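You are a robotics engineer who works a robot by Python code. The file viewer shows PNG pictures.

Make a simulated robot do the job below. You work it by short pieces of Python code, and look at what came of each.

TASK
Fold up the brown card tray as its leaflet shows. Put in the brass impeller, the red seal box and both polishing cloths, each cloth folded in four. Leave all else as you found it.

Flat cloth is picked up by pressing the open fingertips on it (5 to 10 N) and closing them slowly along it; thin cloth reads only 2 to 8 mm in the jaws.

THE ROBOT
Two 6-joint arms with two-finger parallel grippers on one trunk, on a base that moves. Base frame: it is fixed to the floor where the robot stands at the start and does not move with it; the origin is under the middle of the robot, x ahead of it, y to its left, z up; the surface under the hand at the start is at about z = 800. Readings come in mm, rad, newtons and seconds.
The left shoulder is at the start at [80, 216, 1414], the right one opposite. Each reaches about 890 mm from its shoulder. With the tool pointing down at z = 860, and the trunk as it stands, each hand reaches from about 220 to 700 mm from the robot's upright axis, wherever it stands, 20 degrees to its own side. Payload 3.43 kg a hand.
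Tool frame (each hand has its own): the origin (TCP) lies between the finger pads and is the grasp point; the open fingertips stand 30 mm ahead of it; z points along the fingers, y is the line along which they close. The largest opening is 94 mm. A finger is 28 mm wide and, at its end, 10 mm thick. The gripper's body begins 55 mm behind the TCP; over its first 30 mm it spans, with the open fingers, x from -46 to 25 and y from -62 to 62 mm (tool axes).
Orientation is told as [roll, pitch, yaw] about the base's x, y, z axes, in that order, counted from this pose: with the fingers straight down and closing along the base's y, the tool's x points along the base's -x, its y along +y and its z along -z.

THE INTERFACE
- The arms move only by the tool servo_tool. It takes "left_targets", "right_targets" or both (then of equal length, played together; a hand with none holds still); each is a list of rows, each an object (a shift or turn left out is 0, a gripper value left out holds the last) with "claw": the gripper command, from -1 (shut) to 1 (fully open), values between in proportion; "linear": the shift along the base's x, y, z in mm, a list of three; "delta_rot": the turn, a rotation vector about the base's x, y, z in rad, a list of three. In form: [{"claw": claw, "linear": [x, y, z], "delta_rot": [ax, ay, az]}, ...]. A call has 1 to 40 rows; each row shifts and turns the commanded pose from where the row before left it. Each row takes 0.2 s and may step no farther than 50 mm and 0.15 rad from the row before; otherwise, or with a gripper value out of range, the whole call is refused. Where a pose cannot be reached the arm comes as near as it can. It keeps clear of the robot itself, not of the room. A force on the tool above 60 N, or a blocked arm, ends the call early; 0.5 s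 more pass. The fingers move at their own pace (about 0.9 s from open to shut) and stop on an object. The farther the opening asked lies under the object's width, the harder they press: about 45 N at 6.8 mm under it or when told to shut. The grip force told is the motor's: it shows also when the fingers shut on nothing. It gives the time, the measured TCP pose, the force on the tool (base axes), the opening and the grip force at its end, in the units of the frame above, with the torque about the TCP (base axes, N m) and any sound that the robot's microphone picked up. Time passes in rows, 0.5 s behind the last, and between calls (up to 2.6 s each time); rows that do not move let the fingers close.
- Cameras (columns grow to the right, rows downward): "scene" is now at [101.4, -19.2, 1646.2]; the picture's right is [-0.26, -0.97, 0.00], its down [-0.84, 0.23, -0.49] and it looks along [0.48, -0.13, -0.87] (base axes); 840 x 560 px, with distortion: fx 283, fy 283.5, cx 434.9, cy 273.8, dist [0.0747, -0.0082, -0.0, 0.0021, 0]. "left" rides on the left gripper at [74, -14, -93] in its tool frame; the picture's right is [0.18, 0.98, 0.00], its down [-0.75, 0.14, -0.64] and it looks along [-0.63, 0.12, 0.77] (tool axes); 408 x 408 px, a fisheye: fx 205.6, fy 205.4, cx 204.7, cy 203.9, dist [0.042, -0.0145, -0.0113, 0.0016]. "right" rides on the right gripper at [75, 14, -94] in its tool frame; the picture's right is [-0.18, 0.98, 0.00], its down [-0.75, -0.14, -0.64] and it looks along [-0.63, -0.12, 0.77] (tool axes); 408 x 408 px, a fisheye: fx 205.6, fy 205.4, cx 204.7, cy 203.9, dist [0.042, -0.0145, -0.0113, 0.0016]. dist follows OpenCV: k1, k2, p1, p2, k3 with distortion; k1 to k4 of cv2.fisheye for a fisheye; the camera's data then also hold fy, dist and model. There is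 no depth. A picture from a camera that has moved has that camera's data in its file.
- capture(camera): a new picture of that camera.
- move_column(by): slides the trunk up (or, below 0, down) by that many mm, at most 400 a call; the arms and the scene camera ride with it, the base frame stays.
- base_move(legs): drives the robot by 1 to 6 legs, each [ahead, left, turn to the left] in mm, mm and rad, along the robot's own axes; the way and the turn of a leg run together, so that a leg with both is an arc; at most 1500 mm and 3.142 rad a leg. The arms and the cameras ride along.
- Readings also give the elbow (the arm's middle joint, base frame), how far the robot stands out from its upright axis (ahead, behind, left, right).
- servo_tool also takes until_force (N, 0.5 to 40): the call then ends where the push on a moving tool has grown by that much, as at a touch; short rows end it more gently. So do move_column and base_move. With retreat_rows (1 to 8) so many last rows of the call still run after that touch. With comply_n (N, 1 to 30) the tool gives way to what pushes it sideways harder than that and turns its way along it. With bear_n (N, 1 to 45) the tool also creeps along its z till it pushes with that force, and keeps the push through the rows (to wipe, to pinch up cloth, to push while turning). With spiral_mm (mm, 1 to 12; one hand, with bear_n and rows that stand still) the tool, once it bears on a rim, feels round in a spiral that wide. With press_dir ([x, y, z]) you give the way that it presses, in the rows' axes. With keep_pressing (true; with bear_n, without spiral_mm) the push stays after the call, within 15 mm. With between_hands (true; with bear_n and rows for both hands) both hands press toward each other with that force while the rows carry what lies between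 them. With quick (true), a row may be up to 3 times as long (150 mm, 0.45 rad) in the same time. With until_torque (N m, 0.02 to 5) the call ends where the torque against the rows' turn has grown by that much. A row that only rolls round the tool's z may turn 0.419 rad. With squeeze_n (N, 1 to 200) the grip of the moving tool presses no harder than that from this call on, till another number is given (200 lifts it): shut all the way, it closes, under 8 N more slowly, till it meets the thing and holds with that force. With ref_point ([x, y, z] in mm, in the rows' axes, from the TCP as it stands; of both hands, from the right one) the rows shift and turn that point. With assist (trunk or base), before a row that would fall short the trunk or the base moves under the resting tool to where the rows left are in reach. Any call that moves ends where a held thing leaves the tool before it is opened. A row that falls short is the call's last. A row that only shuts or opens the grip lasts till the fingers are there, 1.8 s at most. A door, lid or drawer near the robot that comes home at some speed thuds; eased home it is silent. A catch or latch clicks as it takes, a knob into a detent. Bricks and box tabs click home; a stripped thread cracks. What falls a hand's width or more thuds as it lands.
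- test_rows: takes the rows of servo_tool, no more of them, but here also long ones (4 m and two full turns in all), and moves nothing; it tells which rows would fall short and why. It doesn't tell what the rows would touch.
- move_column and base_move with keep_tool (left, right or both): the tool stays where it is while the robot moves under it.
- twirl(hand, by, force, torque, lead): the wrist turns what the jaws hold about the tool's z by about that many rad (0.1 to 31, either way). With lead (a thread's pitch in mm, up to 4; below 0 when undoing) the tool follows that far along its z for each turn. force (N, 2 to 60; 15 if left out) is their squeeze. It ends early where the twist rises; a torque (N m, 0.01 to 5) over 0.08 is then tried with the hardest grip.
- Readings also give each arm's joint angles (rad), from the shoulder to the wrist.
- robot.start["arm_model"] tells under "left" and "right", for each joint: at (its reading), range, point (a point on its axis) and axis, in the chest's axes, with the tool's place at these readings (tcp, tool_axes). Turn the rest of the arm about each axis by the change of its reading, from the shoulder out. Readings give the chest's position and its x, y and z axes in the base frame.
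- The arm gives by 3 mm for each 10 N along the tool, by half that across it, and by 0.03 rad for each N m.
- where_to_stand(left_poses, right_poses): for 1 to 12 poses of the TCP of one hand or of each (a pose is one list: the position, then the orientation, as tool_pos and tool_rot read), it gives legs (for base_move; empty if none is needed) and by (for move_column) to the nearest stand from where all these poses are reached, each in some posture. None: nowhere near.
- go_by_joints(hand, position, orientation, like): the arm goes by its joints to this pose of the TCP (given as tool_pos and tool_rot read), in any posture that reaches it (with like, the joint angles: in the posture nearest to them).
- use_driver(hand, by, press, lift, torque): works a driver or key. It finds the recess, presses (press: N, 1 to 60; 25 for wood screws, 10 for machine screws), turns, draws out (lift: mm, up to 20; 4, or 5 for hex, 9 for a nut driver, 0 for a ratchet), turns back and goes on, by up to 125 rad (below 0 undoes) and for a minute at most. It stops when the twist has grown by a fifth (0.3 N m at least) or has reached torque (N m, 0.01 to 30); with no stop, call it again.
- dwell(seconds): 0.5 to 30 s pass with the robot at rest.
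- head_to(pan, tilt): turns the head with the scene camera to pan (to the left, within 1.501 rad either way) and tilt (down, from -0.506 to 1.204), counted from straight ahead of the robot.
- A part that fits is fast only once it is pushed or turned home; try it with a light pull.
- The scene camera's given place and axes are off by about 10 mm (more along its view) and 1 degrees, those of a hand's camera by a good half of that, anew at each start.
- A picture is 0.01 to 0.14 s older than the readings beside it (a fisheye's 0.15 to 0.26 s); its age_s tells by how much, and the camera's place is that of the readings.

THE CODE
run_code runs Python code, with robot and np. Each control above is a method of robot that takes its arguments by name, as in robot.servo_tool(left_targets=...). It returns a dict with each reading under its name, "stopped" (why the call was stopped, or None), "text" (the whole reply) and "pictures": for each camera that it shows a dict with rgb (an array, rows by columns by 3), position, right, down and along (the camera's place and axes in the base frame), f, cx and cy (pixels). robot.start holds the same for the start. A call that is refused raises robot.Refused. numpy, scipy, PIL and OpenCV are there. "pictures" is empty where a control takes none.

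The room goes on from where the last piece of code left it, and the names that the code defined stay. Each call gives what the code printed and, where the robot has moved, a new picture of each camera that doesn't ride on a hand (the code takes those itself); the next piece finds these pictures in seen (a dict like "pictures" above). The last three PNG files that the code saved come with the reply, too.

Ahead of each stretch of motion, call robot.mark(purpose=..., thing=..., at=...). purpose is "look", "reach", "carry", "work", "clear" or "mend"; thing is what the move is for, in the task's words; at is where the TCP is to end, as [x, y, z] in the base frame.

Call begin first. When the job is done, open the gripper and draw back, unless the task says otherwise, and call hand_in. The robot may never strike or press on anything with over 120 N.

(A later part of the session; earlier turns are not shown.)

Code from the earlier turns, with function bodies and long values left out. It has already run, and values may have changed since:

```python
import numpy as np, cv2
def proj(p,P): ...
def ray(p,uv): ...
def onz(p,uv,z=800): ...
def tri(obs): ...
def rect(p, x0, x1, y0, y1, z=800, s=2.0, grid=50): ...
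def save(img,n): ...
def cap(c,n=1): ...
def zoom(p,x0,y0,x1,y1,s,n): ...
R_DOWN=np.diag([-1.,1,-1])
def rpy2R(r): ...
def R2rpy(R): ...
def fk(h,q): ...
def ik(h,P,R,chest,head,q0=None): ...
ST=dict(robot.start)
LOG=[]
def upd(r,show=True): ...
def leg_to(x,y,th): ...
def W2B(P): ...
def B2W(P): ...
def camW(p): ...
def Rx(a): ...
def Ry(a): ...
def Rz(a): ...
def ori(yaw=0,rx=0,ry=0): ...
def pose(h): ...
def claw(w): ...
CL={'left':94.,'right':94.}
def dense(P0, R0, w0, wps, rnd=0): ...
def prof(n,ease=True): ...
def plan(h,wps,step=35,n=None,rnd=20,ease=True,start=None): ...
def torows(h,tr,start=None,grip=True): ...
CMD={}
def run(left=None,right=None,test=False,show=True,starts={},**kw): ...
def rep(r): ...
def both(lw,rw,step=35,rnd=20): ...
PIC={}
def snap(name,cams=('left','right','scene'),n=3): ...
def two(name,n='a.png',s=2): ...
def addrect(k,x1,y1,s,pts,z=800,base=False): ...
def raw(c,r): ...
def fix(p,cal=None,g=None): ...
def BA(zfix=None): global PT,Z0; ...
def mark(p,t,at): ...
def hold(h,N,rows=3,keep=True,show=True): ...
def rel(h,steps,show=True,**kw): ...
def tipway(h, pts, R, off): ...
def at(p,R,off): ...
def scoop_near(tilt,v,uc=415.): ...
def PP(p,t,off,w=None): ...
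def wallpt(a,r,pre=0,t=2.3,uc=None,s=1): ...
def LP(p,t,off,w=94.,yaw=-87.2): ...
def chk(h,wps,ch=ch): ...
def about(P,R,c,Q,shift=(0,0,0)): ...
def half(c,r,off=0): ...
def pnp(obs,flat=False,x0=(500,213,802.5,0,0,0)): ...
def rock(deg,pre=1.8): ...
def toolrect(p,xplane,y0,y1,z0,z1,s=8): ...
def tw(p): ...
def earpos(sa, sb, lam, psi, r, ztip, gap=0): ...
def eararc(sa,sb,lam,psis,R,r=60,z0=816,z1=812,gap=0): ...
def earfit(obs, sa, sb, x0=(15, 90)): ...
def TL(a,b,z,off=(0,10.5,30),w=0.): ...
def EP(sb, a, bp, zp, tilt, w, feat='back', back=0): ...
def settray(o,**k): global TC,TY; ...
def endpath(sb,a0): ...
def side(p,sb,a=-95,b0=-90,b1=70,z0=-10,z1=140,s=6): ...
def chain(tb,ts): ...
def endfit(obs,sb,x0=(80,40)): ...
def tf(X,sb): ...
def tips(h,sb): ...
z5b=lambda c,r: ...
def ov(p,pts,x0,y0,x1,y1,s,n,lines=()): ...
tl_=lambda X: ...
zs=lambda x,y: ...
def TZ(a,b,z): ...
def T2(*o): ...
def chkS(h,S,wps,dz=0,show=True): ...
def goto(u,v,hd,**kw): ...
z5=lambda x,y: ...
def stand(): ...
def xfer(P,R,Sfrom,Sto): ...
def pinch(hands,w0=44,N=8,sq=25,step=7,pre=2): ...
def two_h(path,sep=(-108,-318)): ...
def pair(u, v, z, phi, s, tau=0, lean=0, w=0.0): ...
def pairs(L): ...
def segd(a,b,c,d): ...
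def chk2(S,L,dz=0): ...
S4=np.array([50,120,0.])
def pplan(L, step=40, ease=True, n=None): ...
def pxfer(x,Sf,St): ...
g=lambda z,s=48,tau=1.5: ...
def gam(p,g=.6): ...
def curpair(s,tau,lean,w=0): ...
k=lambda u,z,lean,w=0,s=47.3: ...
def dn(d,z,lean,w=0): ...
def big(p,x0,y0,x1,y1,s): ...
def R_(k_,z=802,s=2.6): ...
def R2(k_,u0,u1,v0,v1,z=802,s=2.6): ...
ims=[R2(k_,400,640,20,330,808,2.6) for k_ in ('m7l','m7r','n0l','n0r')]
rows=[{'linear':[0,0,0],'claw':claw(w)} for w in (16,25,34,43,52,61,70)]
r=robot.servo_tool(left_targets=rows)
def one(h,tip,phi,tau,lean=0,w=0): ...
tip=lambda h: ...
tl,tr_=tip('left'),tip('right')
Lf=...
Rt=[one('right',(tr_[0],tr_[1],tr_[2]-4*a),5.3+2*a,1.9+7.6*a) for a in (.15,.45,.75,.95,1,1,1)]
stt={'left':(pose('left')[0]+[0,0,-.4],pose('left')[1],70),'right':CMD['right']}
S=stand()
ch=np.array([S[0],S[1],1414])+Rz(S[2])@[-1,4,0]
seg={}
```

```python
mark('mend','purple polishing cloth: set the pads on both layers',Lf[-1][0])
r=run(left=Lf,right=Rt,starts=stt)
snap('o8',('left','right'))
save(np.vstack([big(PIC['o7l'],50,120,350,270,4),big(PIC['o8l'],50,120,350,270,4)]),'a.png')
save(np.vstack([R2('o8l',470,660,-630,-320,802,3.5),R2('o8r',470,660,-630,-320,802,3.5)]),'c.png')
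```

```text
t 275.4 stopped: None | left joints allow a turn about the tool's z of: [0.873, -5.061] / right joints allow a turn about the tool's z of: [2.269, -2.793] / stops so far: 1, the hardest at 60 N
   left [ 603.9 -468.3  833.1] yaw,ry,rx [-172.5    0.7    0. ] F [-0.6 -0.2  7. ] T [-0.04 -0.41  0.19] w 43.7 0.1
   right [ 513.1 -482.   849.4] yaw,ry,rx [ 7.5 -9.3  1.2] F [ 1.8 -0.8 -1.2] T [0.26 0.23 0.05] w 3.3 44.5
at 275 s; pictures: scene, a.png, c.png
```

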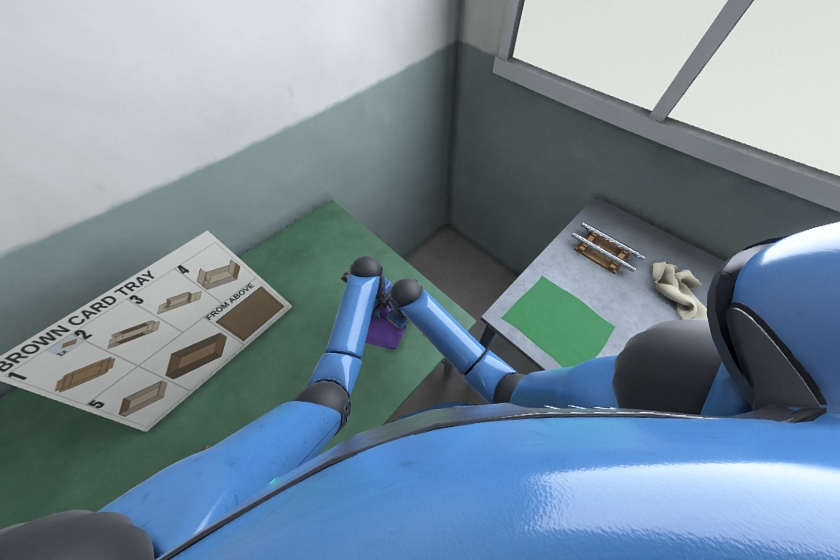

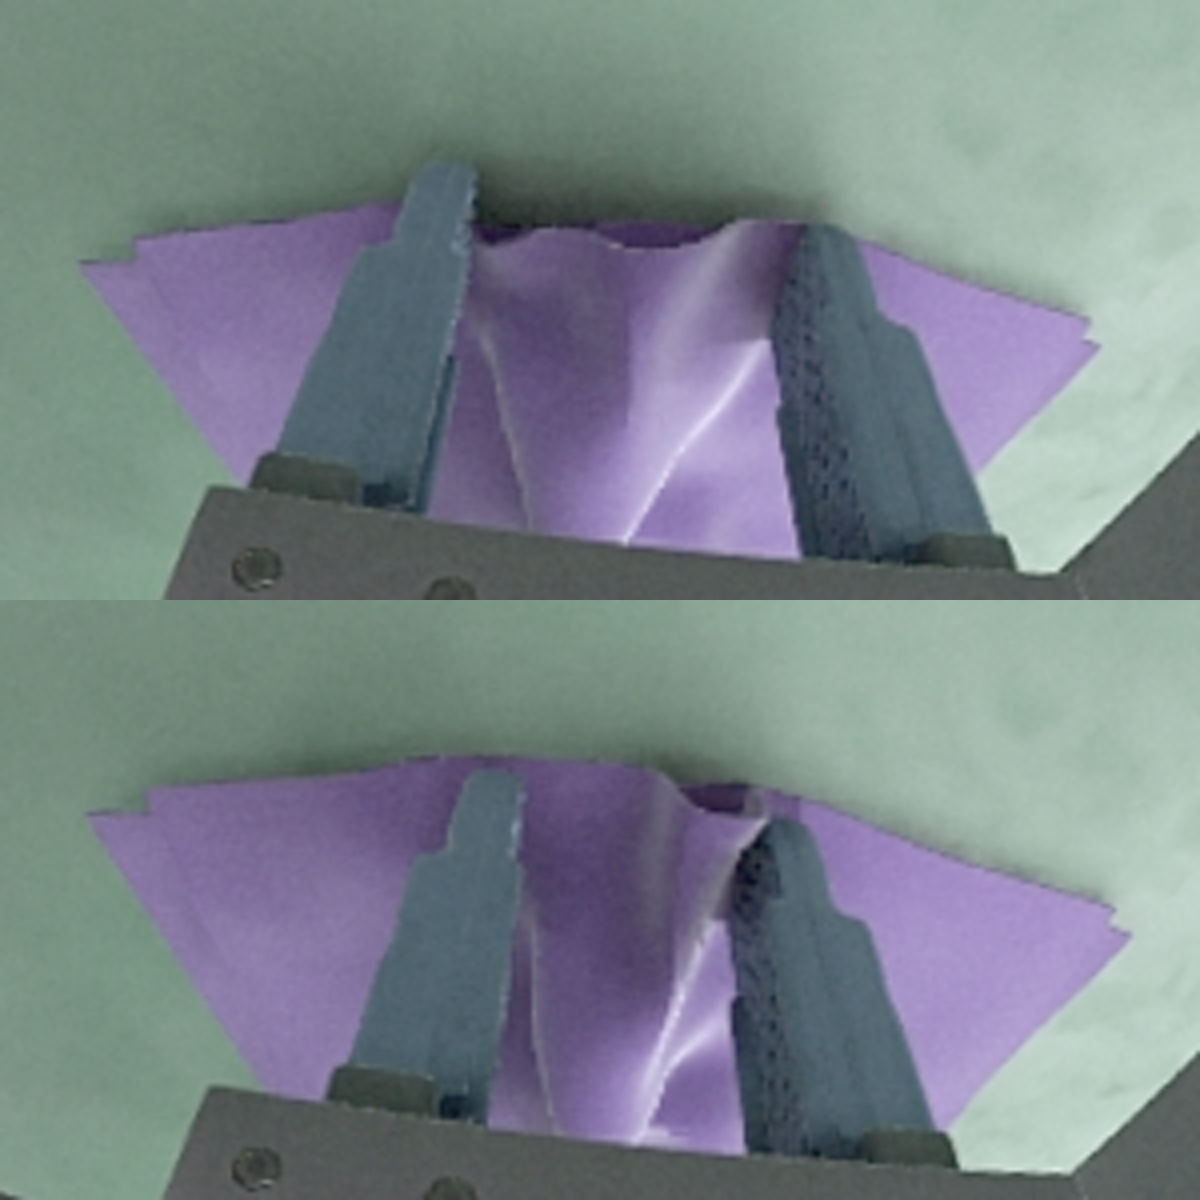

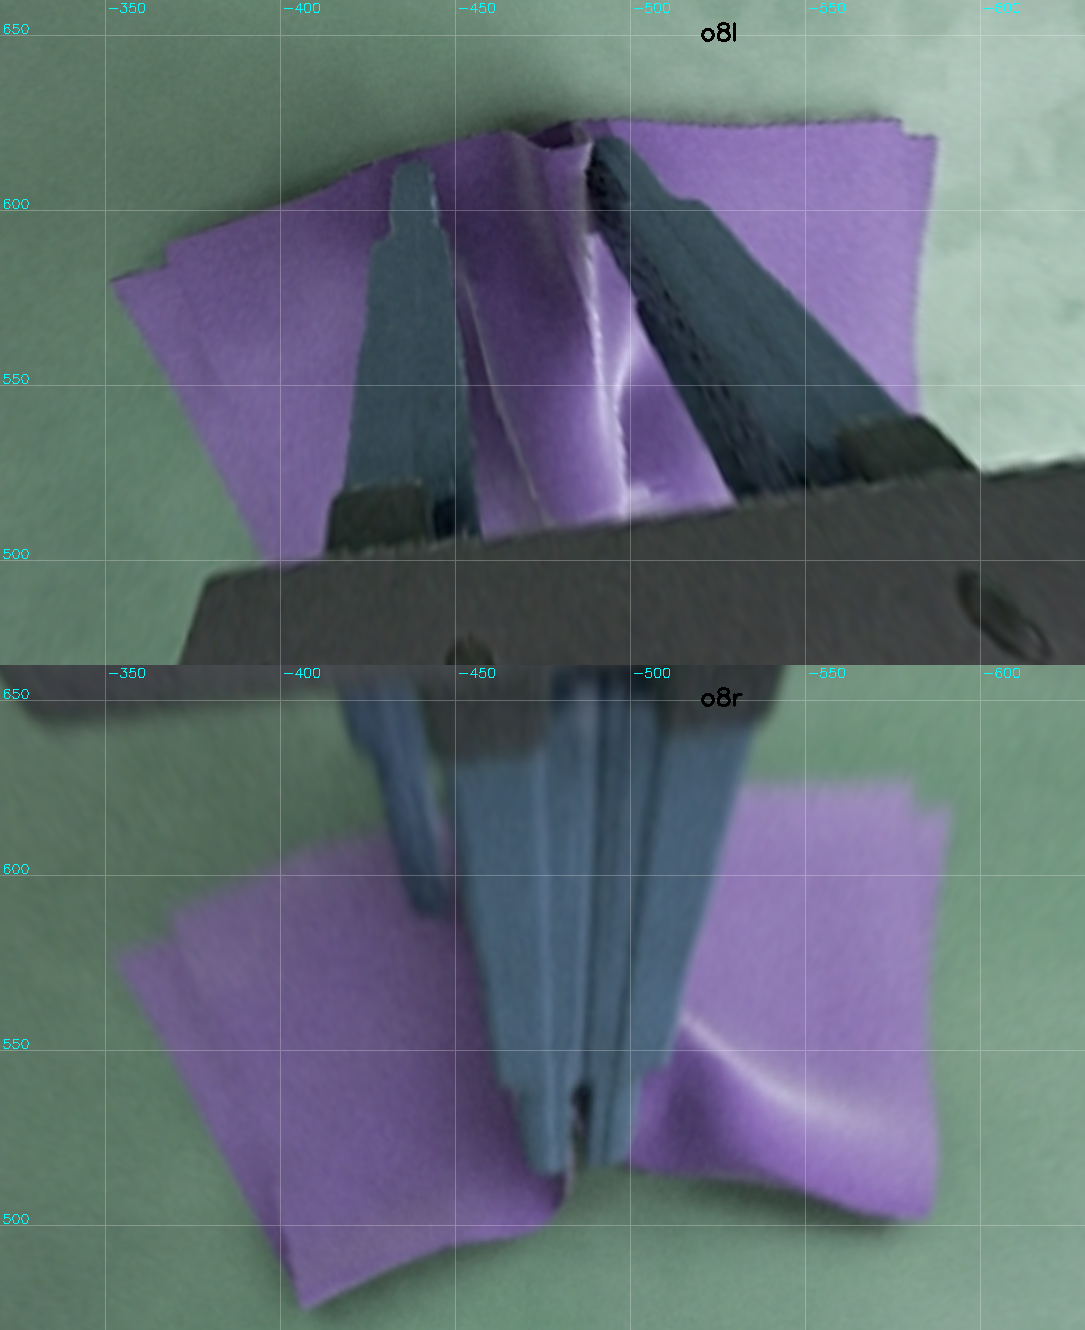

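```python
mark('work','purple polishing cloth: pinch both layers at the middle',pose('left')[0])
r=pinch(['left'],w0=44,N=10,sq=200,step=7,pre=1)
snap('o9',('left','right'))
save(np.vstack([big(PIC['o8l'],50,120,350,270,4),big(PIC['o9l'],50,120,350,270,4)]),'a.png')
save(np.vstack([R2('o9l',470,660,-630,-320,802,3.5),R2('o9r',470,660,-630,-320,802,3.5)]),'c.png')
```

```text
t 283.4 stopped: None | left_mean force: [-0.92, -0.23, 9.86] / right_mean force: [1.23, -1.41, -1.38] / left joints allow a turn about the tool's z of: [0.873, -5.061] / stops so far: 1, the hardest at 60 N
   left [ 604.1 -469.9  833. ] yaw,ry,rx [-172.6    0.4   -0.1] F [-0.7 -0.9 10. ] T [-0.11 -0.15  0.27] w 6.8 7.4
   right [ 513.1 -482.3  849.4] yaw,ry,rx [ 7.5 -9.3  1.2] F [ 1.6 -0.9 -1.5] T [ 0.31  0.2  -0.03] w 3.3 45.0
at 283 s; pictures: scene, a.png, c.png
```

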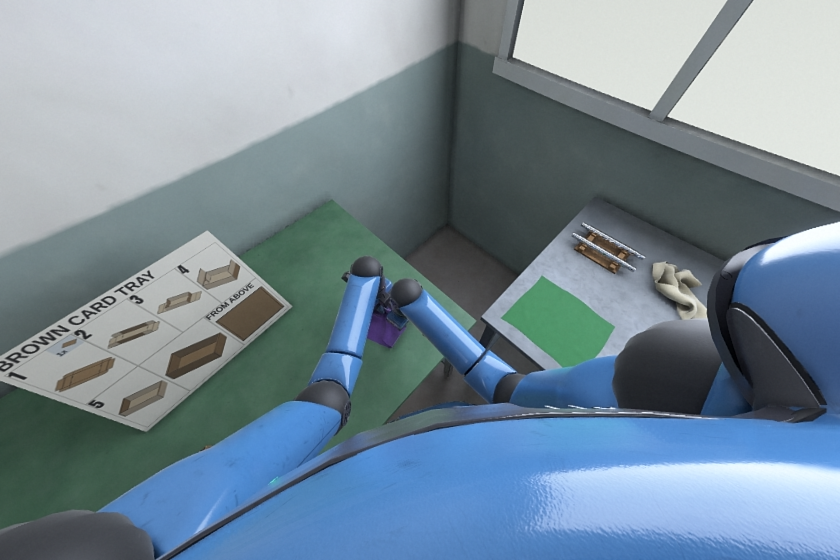

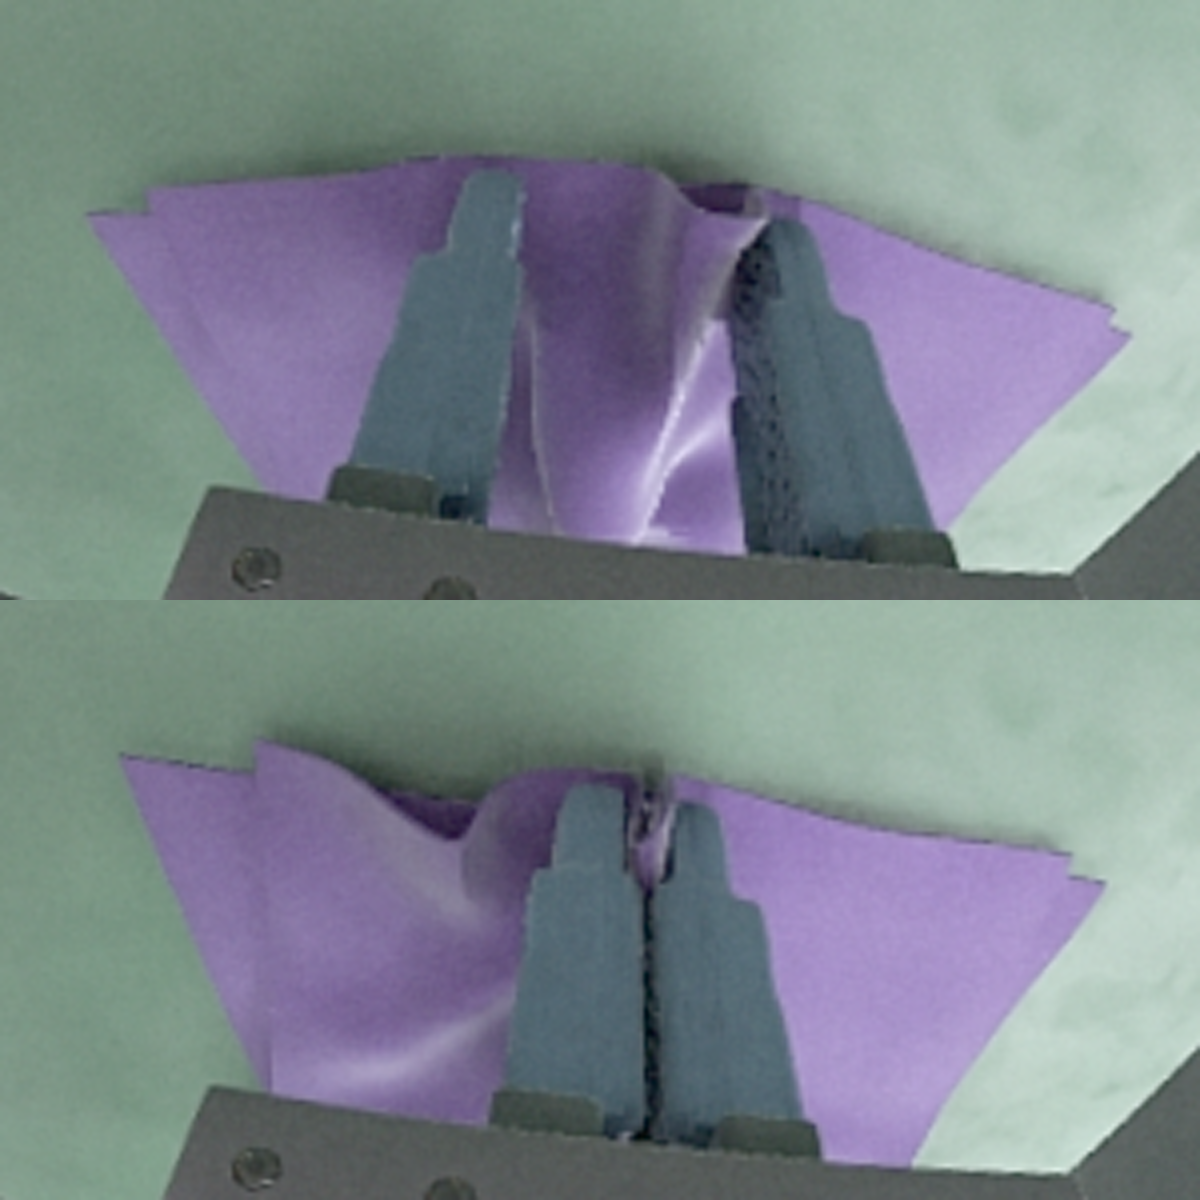

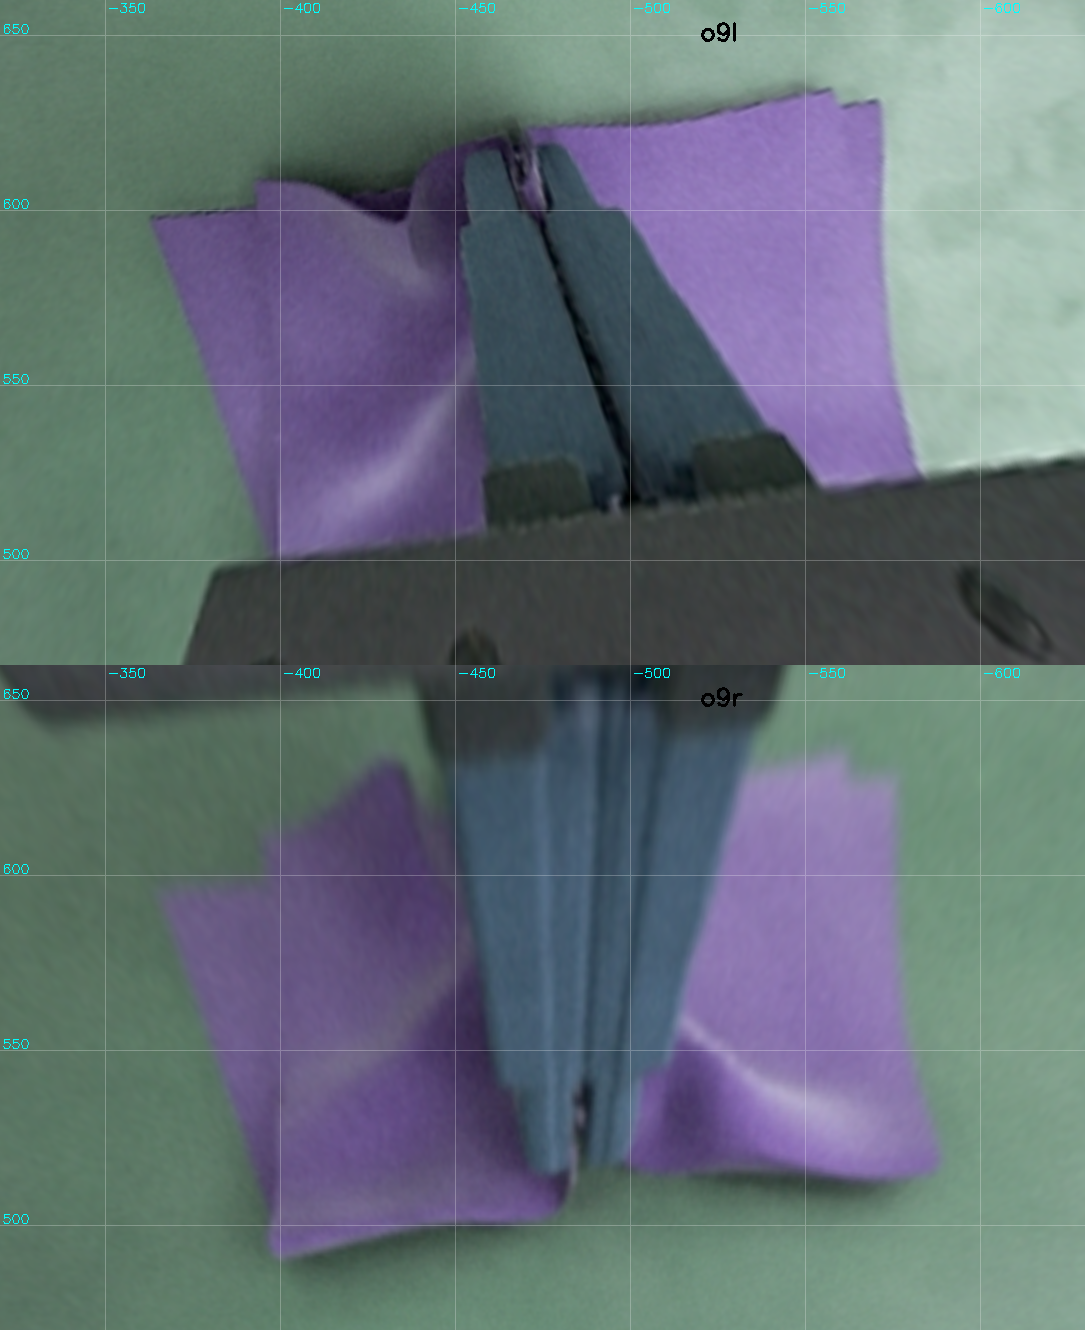

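```python
tl,tr_=tip('left'),tip('right'); print(tl,tr_)
c=(tl+tr_)/2; ph=7.6; S2=43.6; TA=5.0
end=pair(c[0],c[1],852,ph,S2,TA,0,0); eL=end['left'][0]+end['left'][1]@[0,0,30]; eR=end['right'][0]+end['right'][1]@[0,0,30]
zl=[801,801,803,809,819,831,843,850,852]; zr=[tr_[2]]*3+[821,826,835,844.5,850.3,852]; aa=[0,0,0,.1,.35,.65,.9,1,1]
Lf=[one('left',(*(tl[:2]+(eL[:2]-tl[:2])*a),z),7.4+.2*a,.5+4.5*a) for z,a in zip(zl,aa)]
Rt=[one('right',(*(tr_[:2]+(eR[:2]-tr_[:2])*a),z),7.4+.2*a,9.4-4.4*a) for z,a in zip(zr,aa)]
stt={'left':(pose('left')[0]+[0,0,-2],pose('left')[1],0),'right':pose('right')+(0,)}
print(run(left=Lf,right=Rt,starts=stt,test=True))
mark('work','purple polishing cloth: lift by its middle for the second fold',(end['left'][0]+end['right'][0])/2)
r=run(left=Lf,right=Rt,starts=stt,squeeze_n=200)
snap('p1',('left','right'))
save(np.vstack([big(PIC['p1l'],50,110,350,260,4),big(PIC['p1r'],60,95,360,245,4)]),'a.png')
```

```text
[ 603.88 -469.96  803.  ] [ 517.95 -481.68  819.8 ]
every row is in reach
t 286.1 stopped: None | left joints allow a turn about the tool's z of: [0.873, -2.618] / right joints allow a turn about the tool's z of: [2.443, -2.793] / stops so far: 1, the hardest at 60 N
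   left [ 606.5 -468.1  878.6] yaw,ry,rx [-172.2    5.1   -0.4] F [-0.9 -0.5 -1.1] T [-0.05 -0.17  0.29] w 6.4 5.0
   right [ 515.1 -481.7  881.9] yaw,ry,rx [ 7.5 -5.3  0.8] F [ 0.5  0.3 -1.1] T [ 0.45 -0.08 -0.23] w 3.3 45.2
at 286 s; pictures: scene, a.png
```

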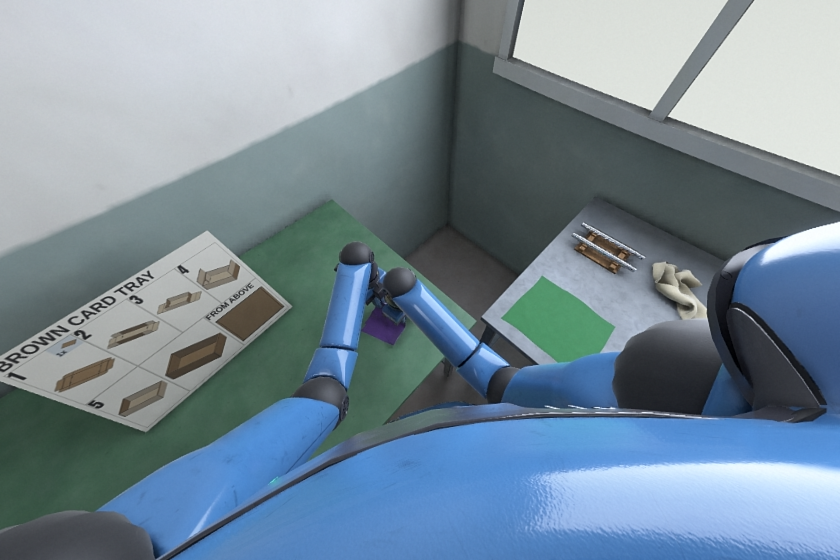

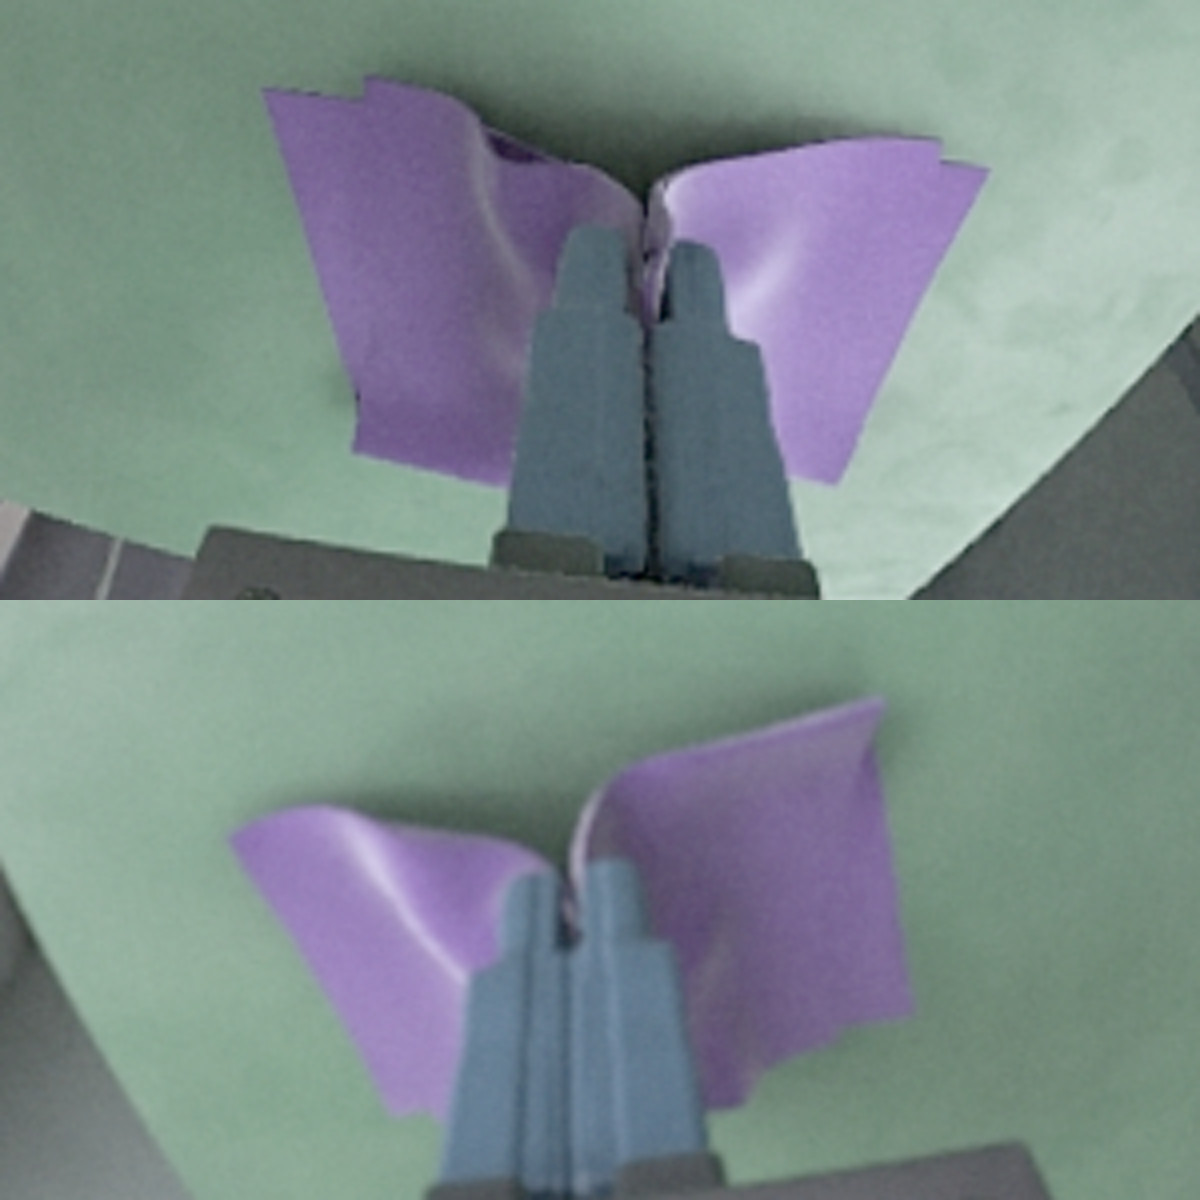

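```python
r=robot.servo_tool(left_targets=[{'linear':[0,0,0],'claw':-1}],squeeze_n=100); upd(r,False); rep(r)
print(S4)
```

```text
t 286.4 stopped: None | left_mean force: [-0.97, -0.12, -0.96] / right_mean force: [0.59, 0.04, -1.02] / left joints allow a turn about the tool's z of: [0.873, -2.618] / stops so far: 1, the hardest at 60 N
   left [ 606.4 -468.   878.6] yaw,ry,rx [-172.2    5.1   -0.4] F [-0.8 -0.4 -1. ] T [-0.07 -0.17  0.31] w 6.4 5.0
   right [ 515.2 -481.5  881.9] yaw,ry,rx [ 7.5 -5.3  0.8] F [ 0.6  0.2 -1.1] T [ 0.45 -0.05 -0.25] w 3.3 44.7
[ 50. 120.   0.]
at 286 s; pictures: scene
```

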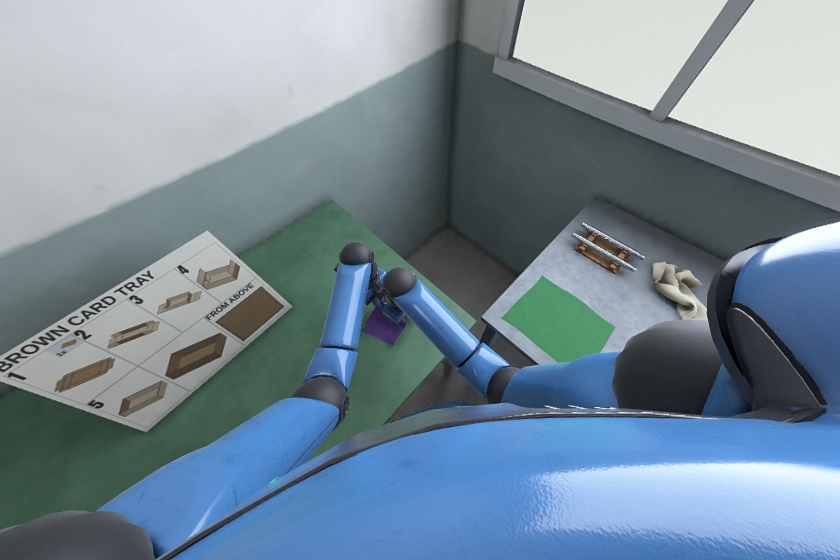

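```python
print(r['text'])
print(LOG[-3]['text'])
r=robot.dwell(seconds=0.5); upd(r,False); rep(r)
```

```text
time: 286.4
left_tool_pos: [398.8, -654.0, 878.6]
left_tool_rot: [-0.005, -0.089, 2.911]
left_wrist_force: [-0.9, -0.1, -1.0]
left_mean force: [-0.97, -0.12, -0.96]
left_torque: [-0.13, -0.13, 0.31]
left_width: 6.4
left_finger_force: 5.0
left_joint angles: [-0.342, 0.307, 0.0, 1.389, 0.075, -1.745, -2.103]
left_elbow: [318.0, -355.0, 1080.0]
right_tool_pos: [308.7, -634.0, 881.9]
right_tool_rot: [0.002, -0.093, -0.236]
right_wrist_force: [0.6, 0.0, -1.1]
right_mean force: [0.59, 0.04, -1.02]
right_torque: [0.4, -0.21, -0.25]
right_width: 3.3
right_finger_force: 44.7
right_joint angles: [-0.52, 0.093, 0.0, 1.688, 0.017, -1.688, -0.157]
right_elbow: [-4.0, -507.0, 1057.0]
left joints allow a turn about the tool's z of: [0.873, -2.618]
trunk travel left (down, up): [-746.0, 94.0]
robot x, y, heading: [49.2, -286.3, -0.914]
stands out: [580.0, 400.0, 340.0, 320.0]
chest position: [53.8, -285.4, 1414.1]
chest axes: [[0.6096, -0.7927, -0.0002], [0.7927, 0.6096, 0.0], [0.0002, -0.0002, 1.0]]
head pan, tilt: [-0.264, 1.054]
stops so far: 1, the hardest at 60 N
time: 283.4
left_tool_pos: [395.9, -655.0, 833.0]
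left_tool_rot: [0.0, -0.007, 2.904]
left_wrist_force: [-1.0, -0.6, 10.0]
left_mean force: [-0.92, -0.23, 9.86]
left_torque: [-0.16, -0.1, 0.27]
left_width: 6.8
left_finger_force: 7.4
left_joint angles: [-0.379, 0.29, 0.0, 1.274, 0.005, -1.566, -2.086]
left_elbow: [311.0, -351.0, 1077.0]
right_tool_pos: [306.5, -634.0, 849.4]
right_tool_rot: [0.0, -0.164, -0.236]
right_wrist_force: [1.2, -1.4, -1.5]
right_mean force: [1.23, -1.41, -1.38]
right_torque: [0.36, 0.08, -0.03]
right_width: 3.3
right_finger_force: 45.0
right_joint angles: [-0.511, 0.045, 0.0, 1.634, 0.028, -1.518, -0.168]
right_elbow: [-20.0, -501.0, 1054.0]
left joints allow a turn about the tool's z of: [0.873, -5.061]
trunk travel left (down, up): [-746.0, 94.0]
robot x, y, heading: [49.2, -286.3, -0.914]
stands out: [580.0, 400.0, 340.0, 320.0]
chest position: [52.7, -284.6, 1414.2]
chest axes: [[0.6096, -0.7927, 0.0008], [0.7927, 0.6096, 0.0002], [-0.0007, 0.0005, 1.0]]
head pan, tilt: [-0.264, 1.054]
stops so far: 1, the hardest at 60 N
t 286.9 stopped: None | left_mean force: [-0.97, -0.12, -0.95] / right_mean force: [0.57, 0.04, -1.03] / stops so far: 1, the hardest at 60 N
   left [ 606.4 -468.   878.5] yaw,ry,rx [-172.2    5.1   -0.4] F [-0.8 -0.4 -1. ] T [-0.05 -0.17  0.27] w 6.4 4.6
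   right [ 515.1 -481.6  881.9] yaw,ry,rx [ 7.5 -5.3  0.8] F [ 0.5  0.3 -1. ] T [ 0.44 -0.07 -0.26] w 3.3 44.7
at 287 s; pictures: scene
```

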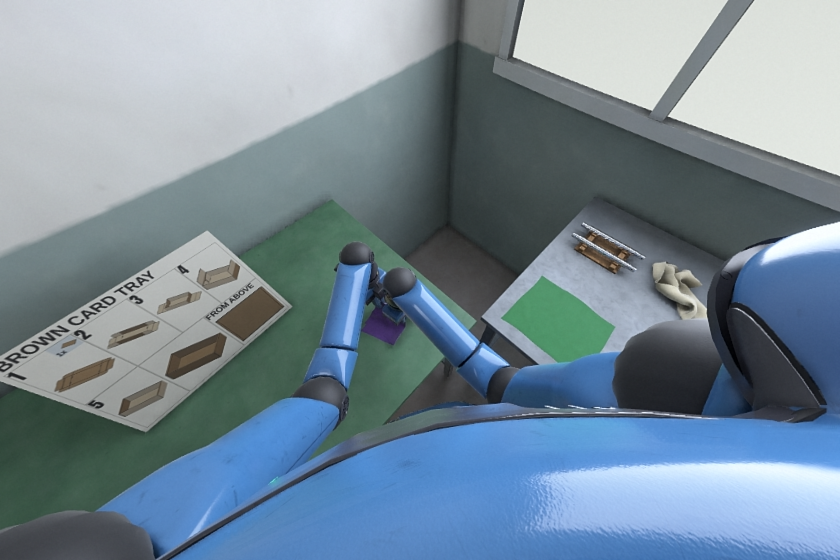

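```python
def both(n): return cv2.resize(np.hstack([gam(PIC[n+'l'],.8),gam(PIC[n+'r'],.8)]),None,fx=2,fy=2,interpolation=cv2.INTER_CUBIC)
save(both('m4'),'a.png'); save(both('m5'),'b.png'); save(both('m6'),'c.png')
```

```text
at 287 s; pictures: a.png, b.png, c.png
```

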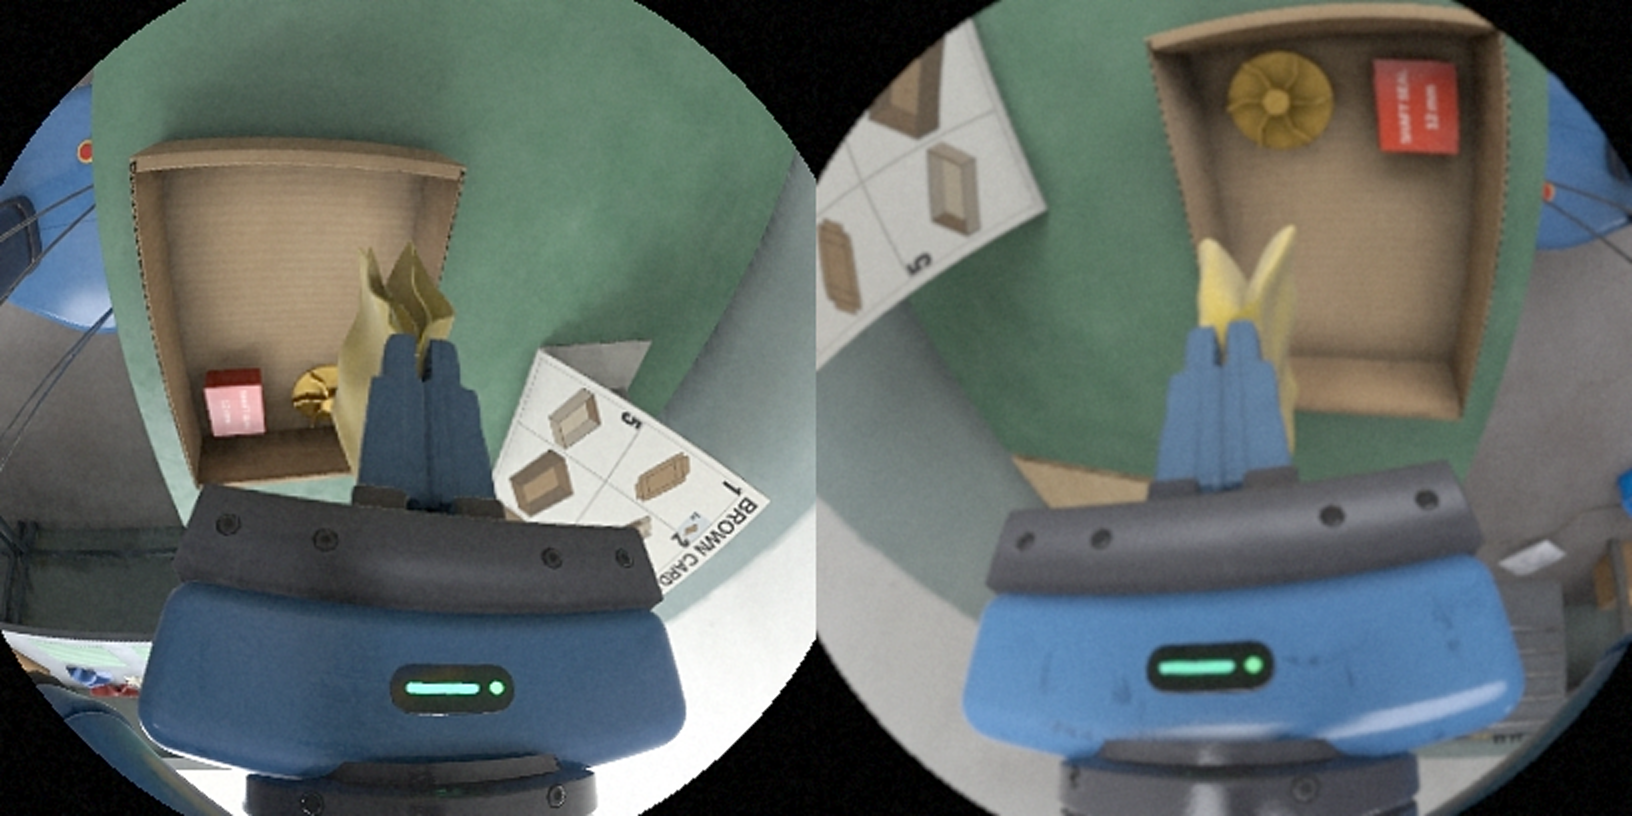

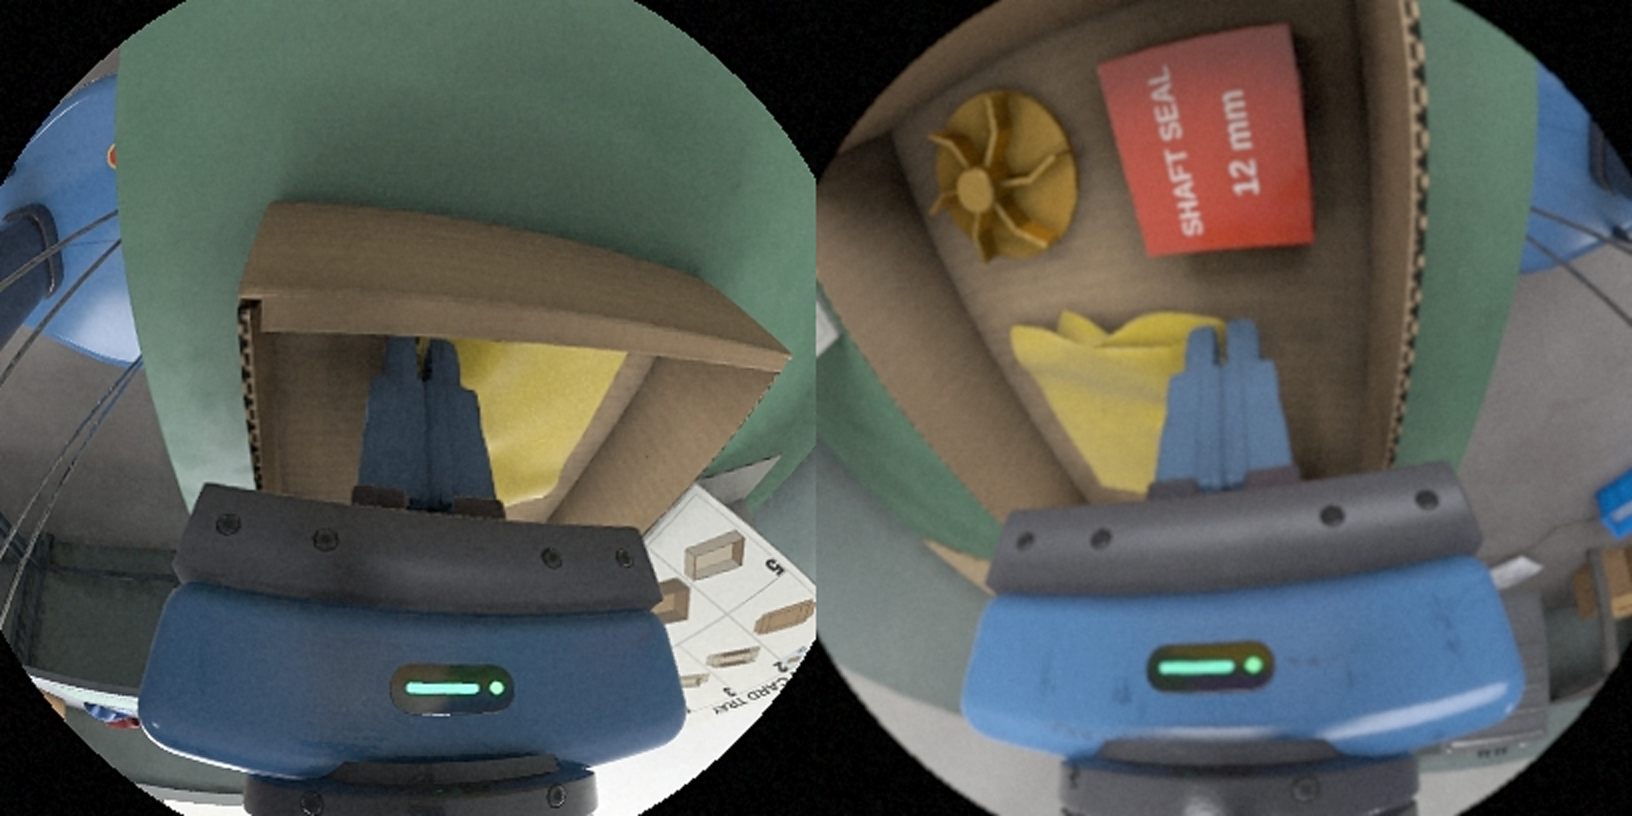

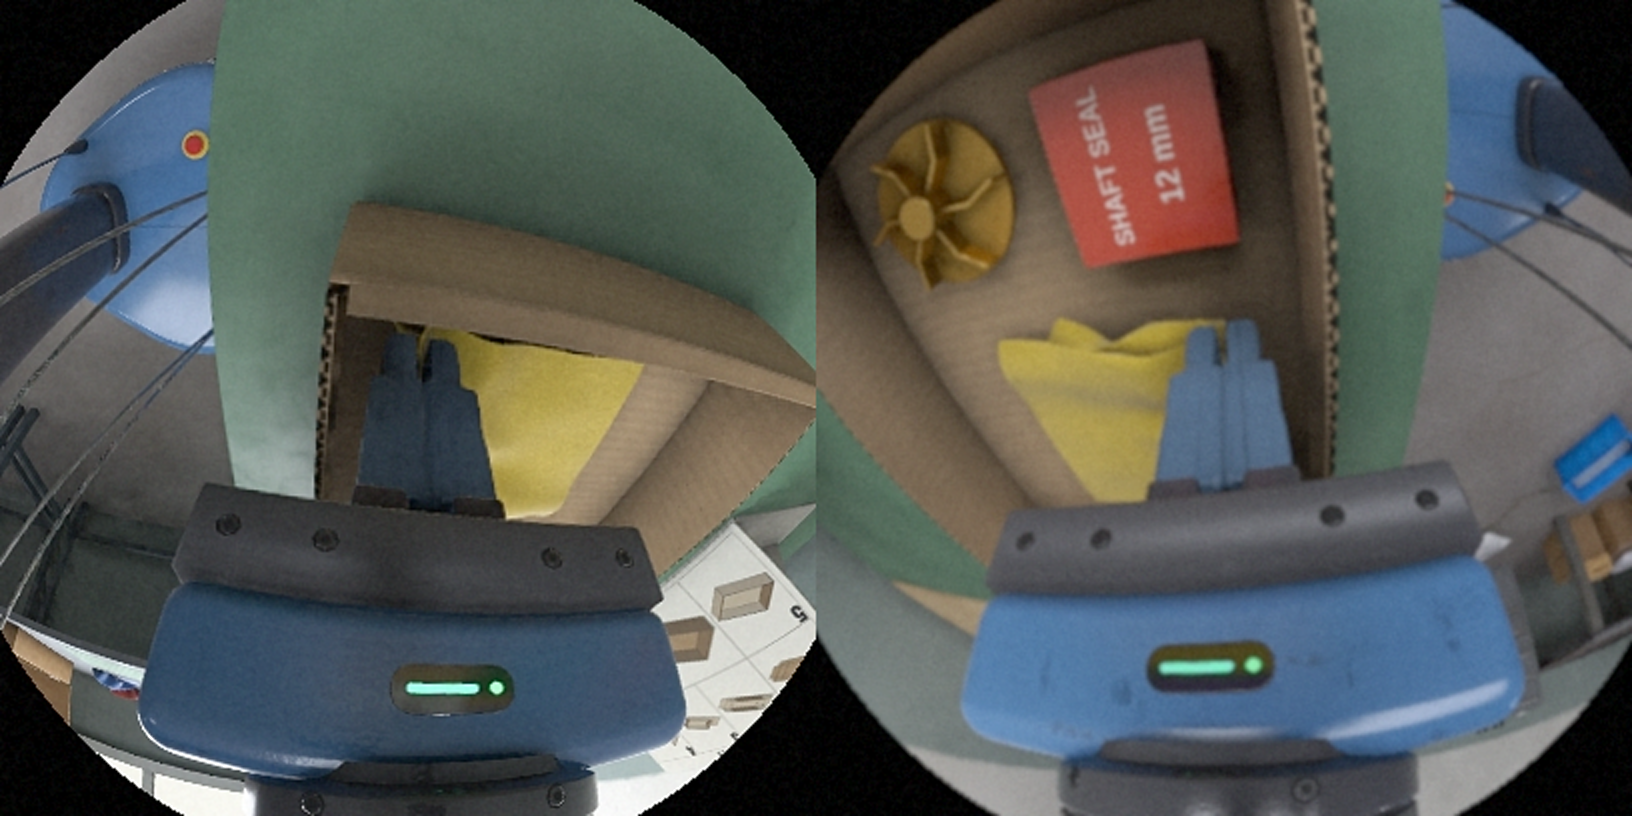

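```python
cur=curpair(S2,TA,0); print(cur)
S=stand(); tgt=pxfer((560,216,1000,90,S2,TA,17,0),S4,S); print(np.round(tgt,1))
K=[cur,(cur[0],cur[1],885,cur[3],S2,TA,0,0),(cur[0],cur[1],918,cur[3]+1,S2,TA,2,0),(cur[0]+12,cur[1]+12,950,24,S2,TA,10,0),tgt]
L=pplan(K,step=30); print(len(L))
chk2(S,[tuple(np.round(x,1)) for x in L[::2]+[L[-1]]])
stt=pair(*cur); print(run(**pairs(L),starts=stt,test=True))
```

```text
tips [ 560.8 -474.7  850.3] s 43.5 dz -3.4
(np.float64(560.7961641143838), np.float64(-474.6575623742249), np.float64(850.3244056845335), np.float64(8.58212273423551), 43.6, 5.0, 0, 0)
[ 633.7 -433.5 1000.    58.6   43.6    5.    17.     0. ]
13
(np.float64(560.8), np.float64(-474.7), np.float64(863.6), np.float64(8.6), np.float64(43.6), np.float64(5.0), np.float64(0.0), np.float64(0.0)) clear 108 l e0 q[-0.34  0.31  1.43  0.08 -1.78 -2.09] r e0 q[-0.52  0.11  1.71  0.02 -1.73 -0.18]
(np.float64(560.8), np.float64(-474.7), np.float64(917.1), np.float64(9.5), np.float64(43.6), np.float64(5.0), np.float64(1.9), np.float64(0.0)) clear 108 l e0 q[-0.33  0.31  1.6   0.1  -1.92 -2.07] r e0 q[-0.53  0.13  1.84 -0.02 -1.88 -0.19]
(np.float64(567.3), np.float64(-467.7), np.float64(941.3), np.float64(18.3), np.float64(43.6), np.float64(5.0), np.float64(7.7), np.float64(0.0)) clear 108 l e0 q[-0.28  0.24  1.77  0.14 -1.92 -1.94] r e0 q[-0.58  0.15  1.89 -0.11 -1.92 -0.34]
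(np.float64(579.2), np.float64(-458.2), np.float64(959.4), np.float64(29.3), np.float64(43.6), np.float64(5.0), np.float64(11.7), np.float64(0.0)) clear 108 l e0 q[-0.24  0.19  1.9   0.15 -1.91 -1.79] r e0 q[-0.61  0.18  1.91 -0.15 -1.91 -0.53]
(np.float64(595.8), np.float64(-449.2), np.float64(976.8), np.float64(40.1), np.float64(43.6), np.float64(5.0), np.float64(14.7), np.float64(0.0)) clear 108 l e0 q[-0.21  0.15  1.99  0.12 -1.9  -1.65] r e0 q[-0.61  0.22  1.91 -0.16 -1.89 -0.71]
(np.float64(617.7), np.float64(-439.7), np.float64(991.9), np.float64(51.3), np.float64(43.6), np.float64(5.0), np.float64(16.6), np.float64(0.0)) clear 108 l e0 q[-0.18  0.14  2.05  0.08 -1.9  -1.5 ] r e0 q[-0.6   0.27  1.87 -0.13 -1.86 -0.91]
(np.float64(633.7), np.float64(-433.5), np.float64(1000.0), np.float64(58.6), np.float64(43.6), np.float64(5.0), np.float64(17.0), np.float64(0.0)) clear 108 l e0 q[-0.16  0.15  2.06  0.04 -1.91 -1.4 ] r e0 q[-0.59  0.32  1.82 -0.09 -1.85 -1.03]
(np.float64(633.7), np.float64(-433.5), np.float64(1000.0), np.float64(58.6), np.float64(43.6), np.float64(5.0), np.float64(17.0), np.float64(0.0)) clear 108 l e0 q[-0.16  0.15  2.06  0.04 -1.91 -1.4 ] r e0 q[-0.59  0.32  1.82 -0.09 -1.85 -1.03]
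every row is in reach
at 287 s; pictures: scene
```

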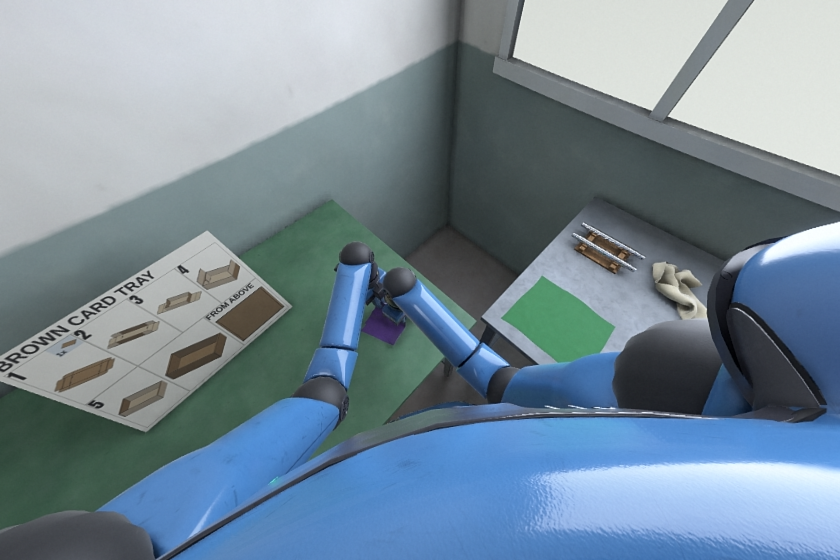

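```python
L=[cur]+pplan(K,step=26)
pp=pair(*tgt); mark('work','purple polishing cloth: second fold, halves fall together',(pp['left'][0]+pp['right'][0])/2)
r=run(**pairs(L),starts=stt,squeeze_n=200)
snap('p2',('left','right')); save(both('p2'),'a.png')
```

```text
t 290.7 stopped: None | left joints allow a turn about the tool's z of: [1.571, -2.618] / right joints allow a turn about the tool's z of: [2.443, -1.92] / stops so far: 1, the hardest at 60 N
   left [ 650.4 -390.1 1027.4] yaw,ry,rx [-124.3  -11.1  -13.5] F [-1.  -0.2 -1.5] T [-0.2  -0.18  0.23] w 6.4 5.1
   right [ 601.7 -468.7 1030.2] yaw,ry,rx [ 57.5 -17.1  -4.5] F [ 0.3  0.9 -3.8] T [ 0.25 -0.29 -0.07] w 3.2 44.8
at 291 s; pictures: scene, a.png
```

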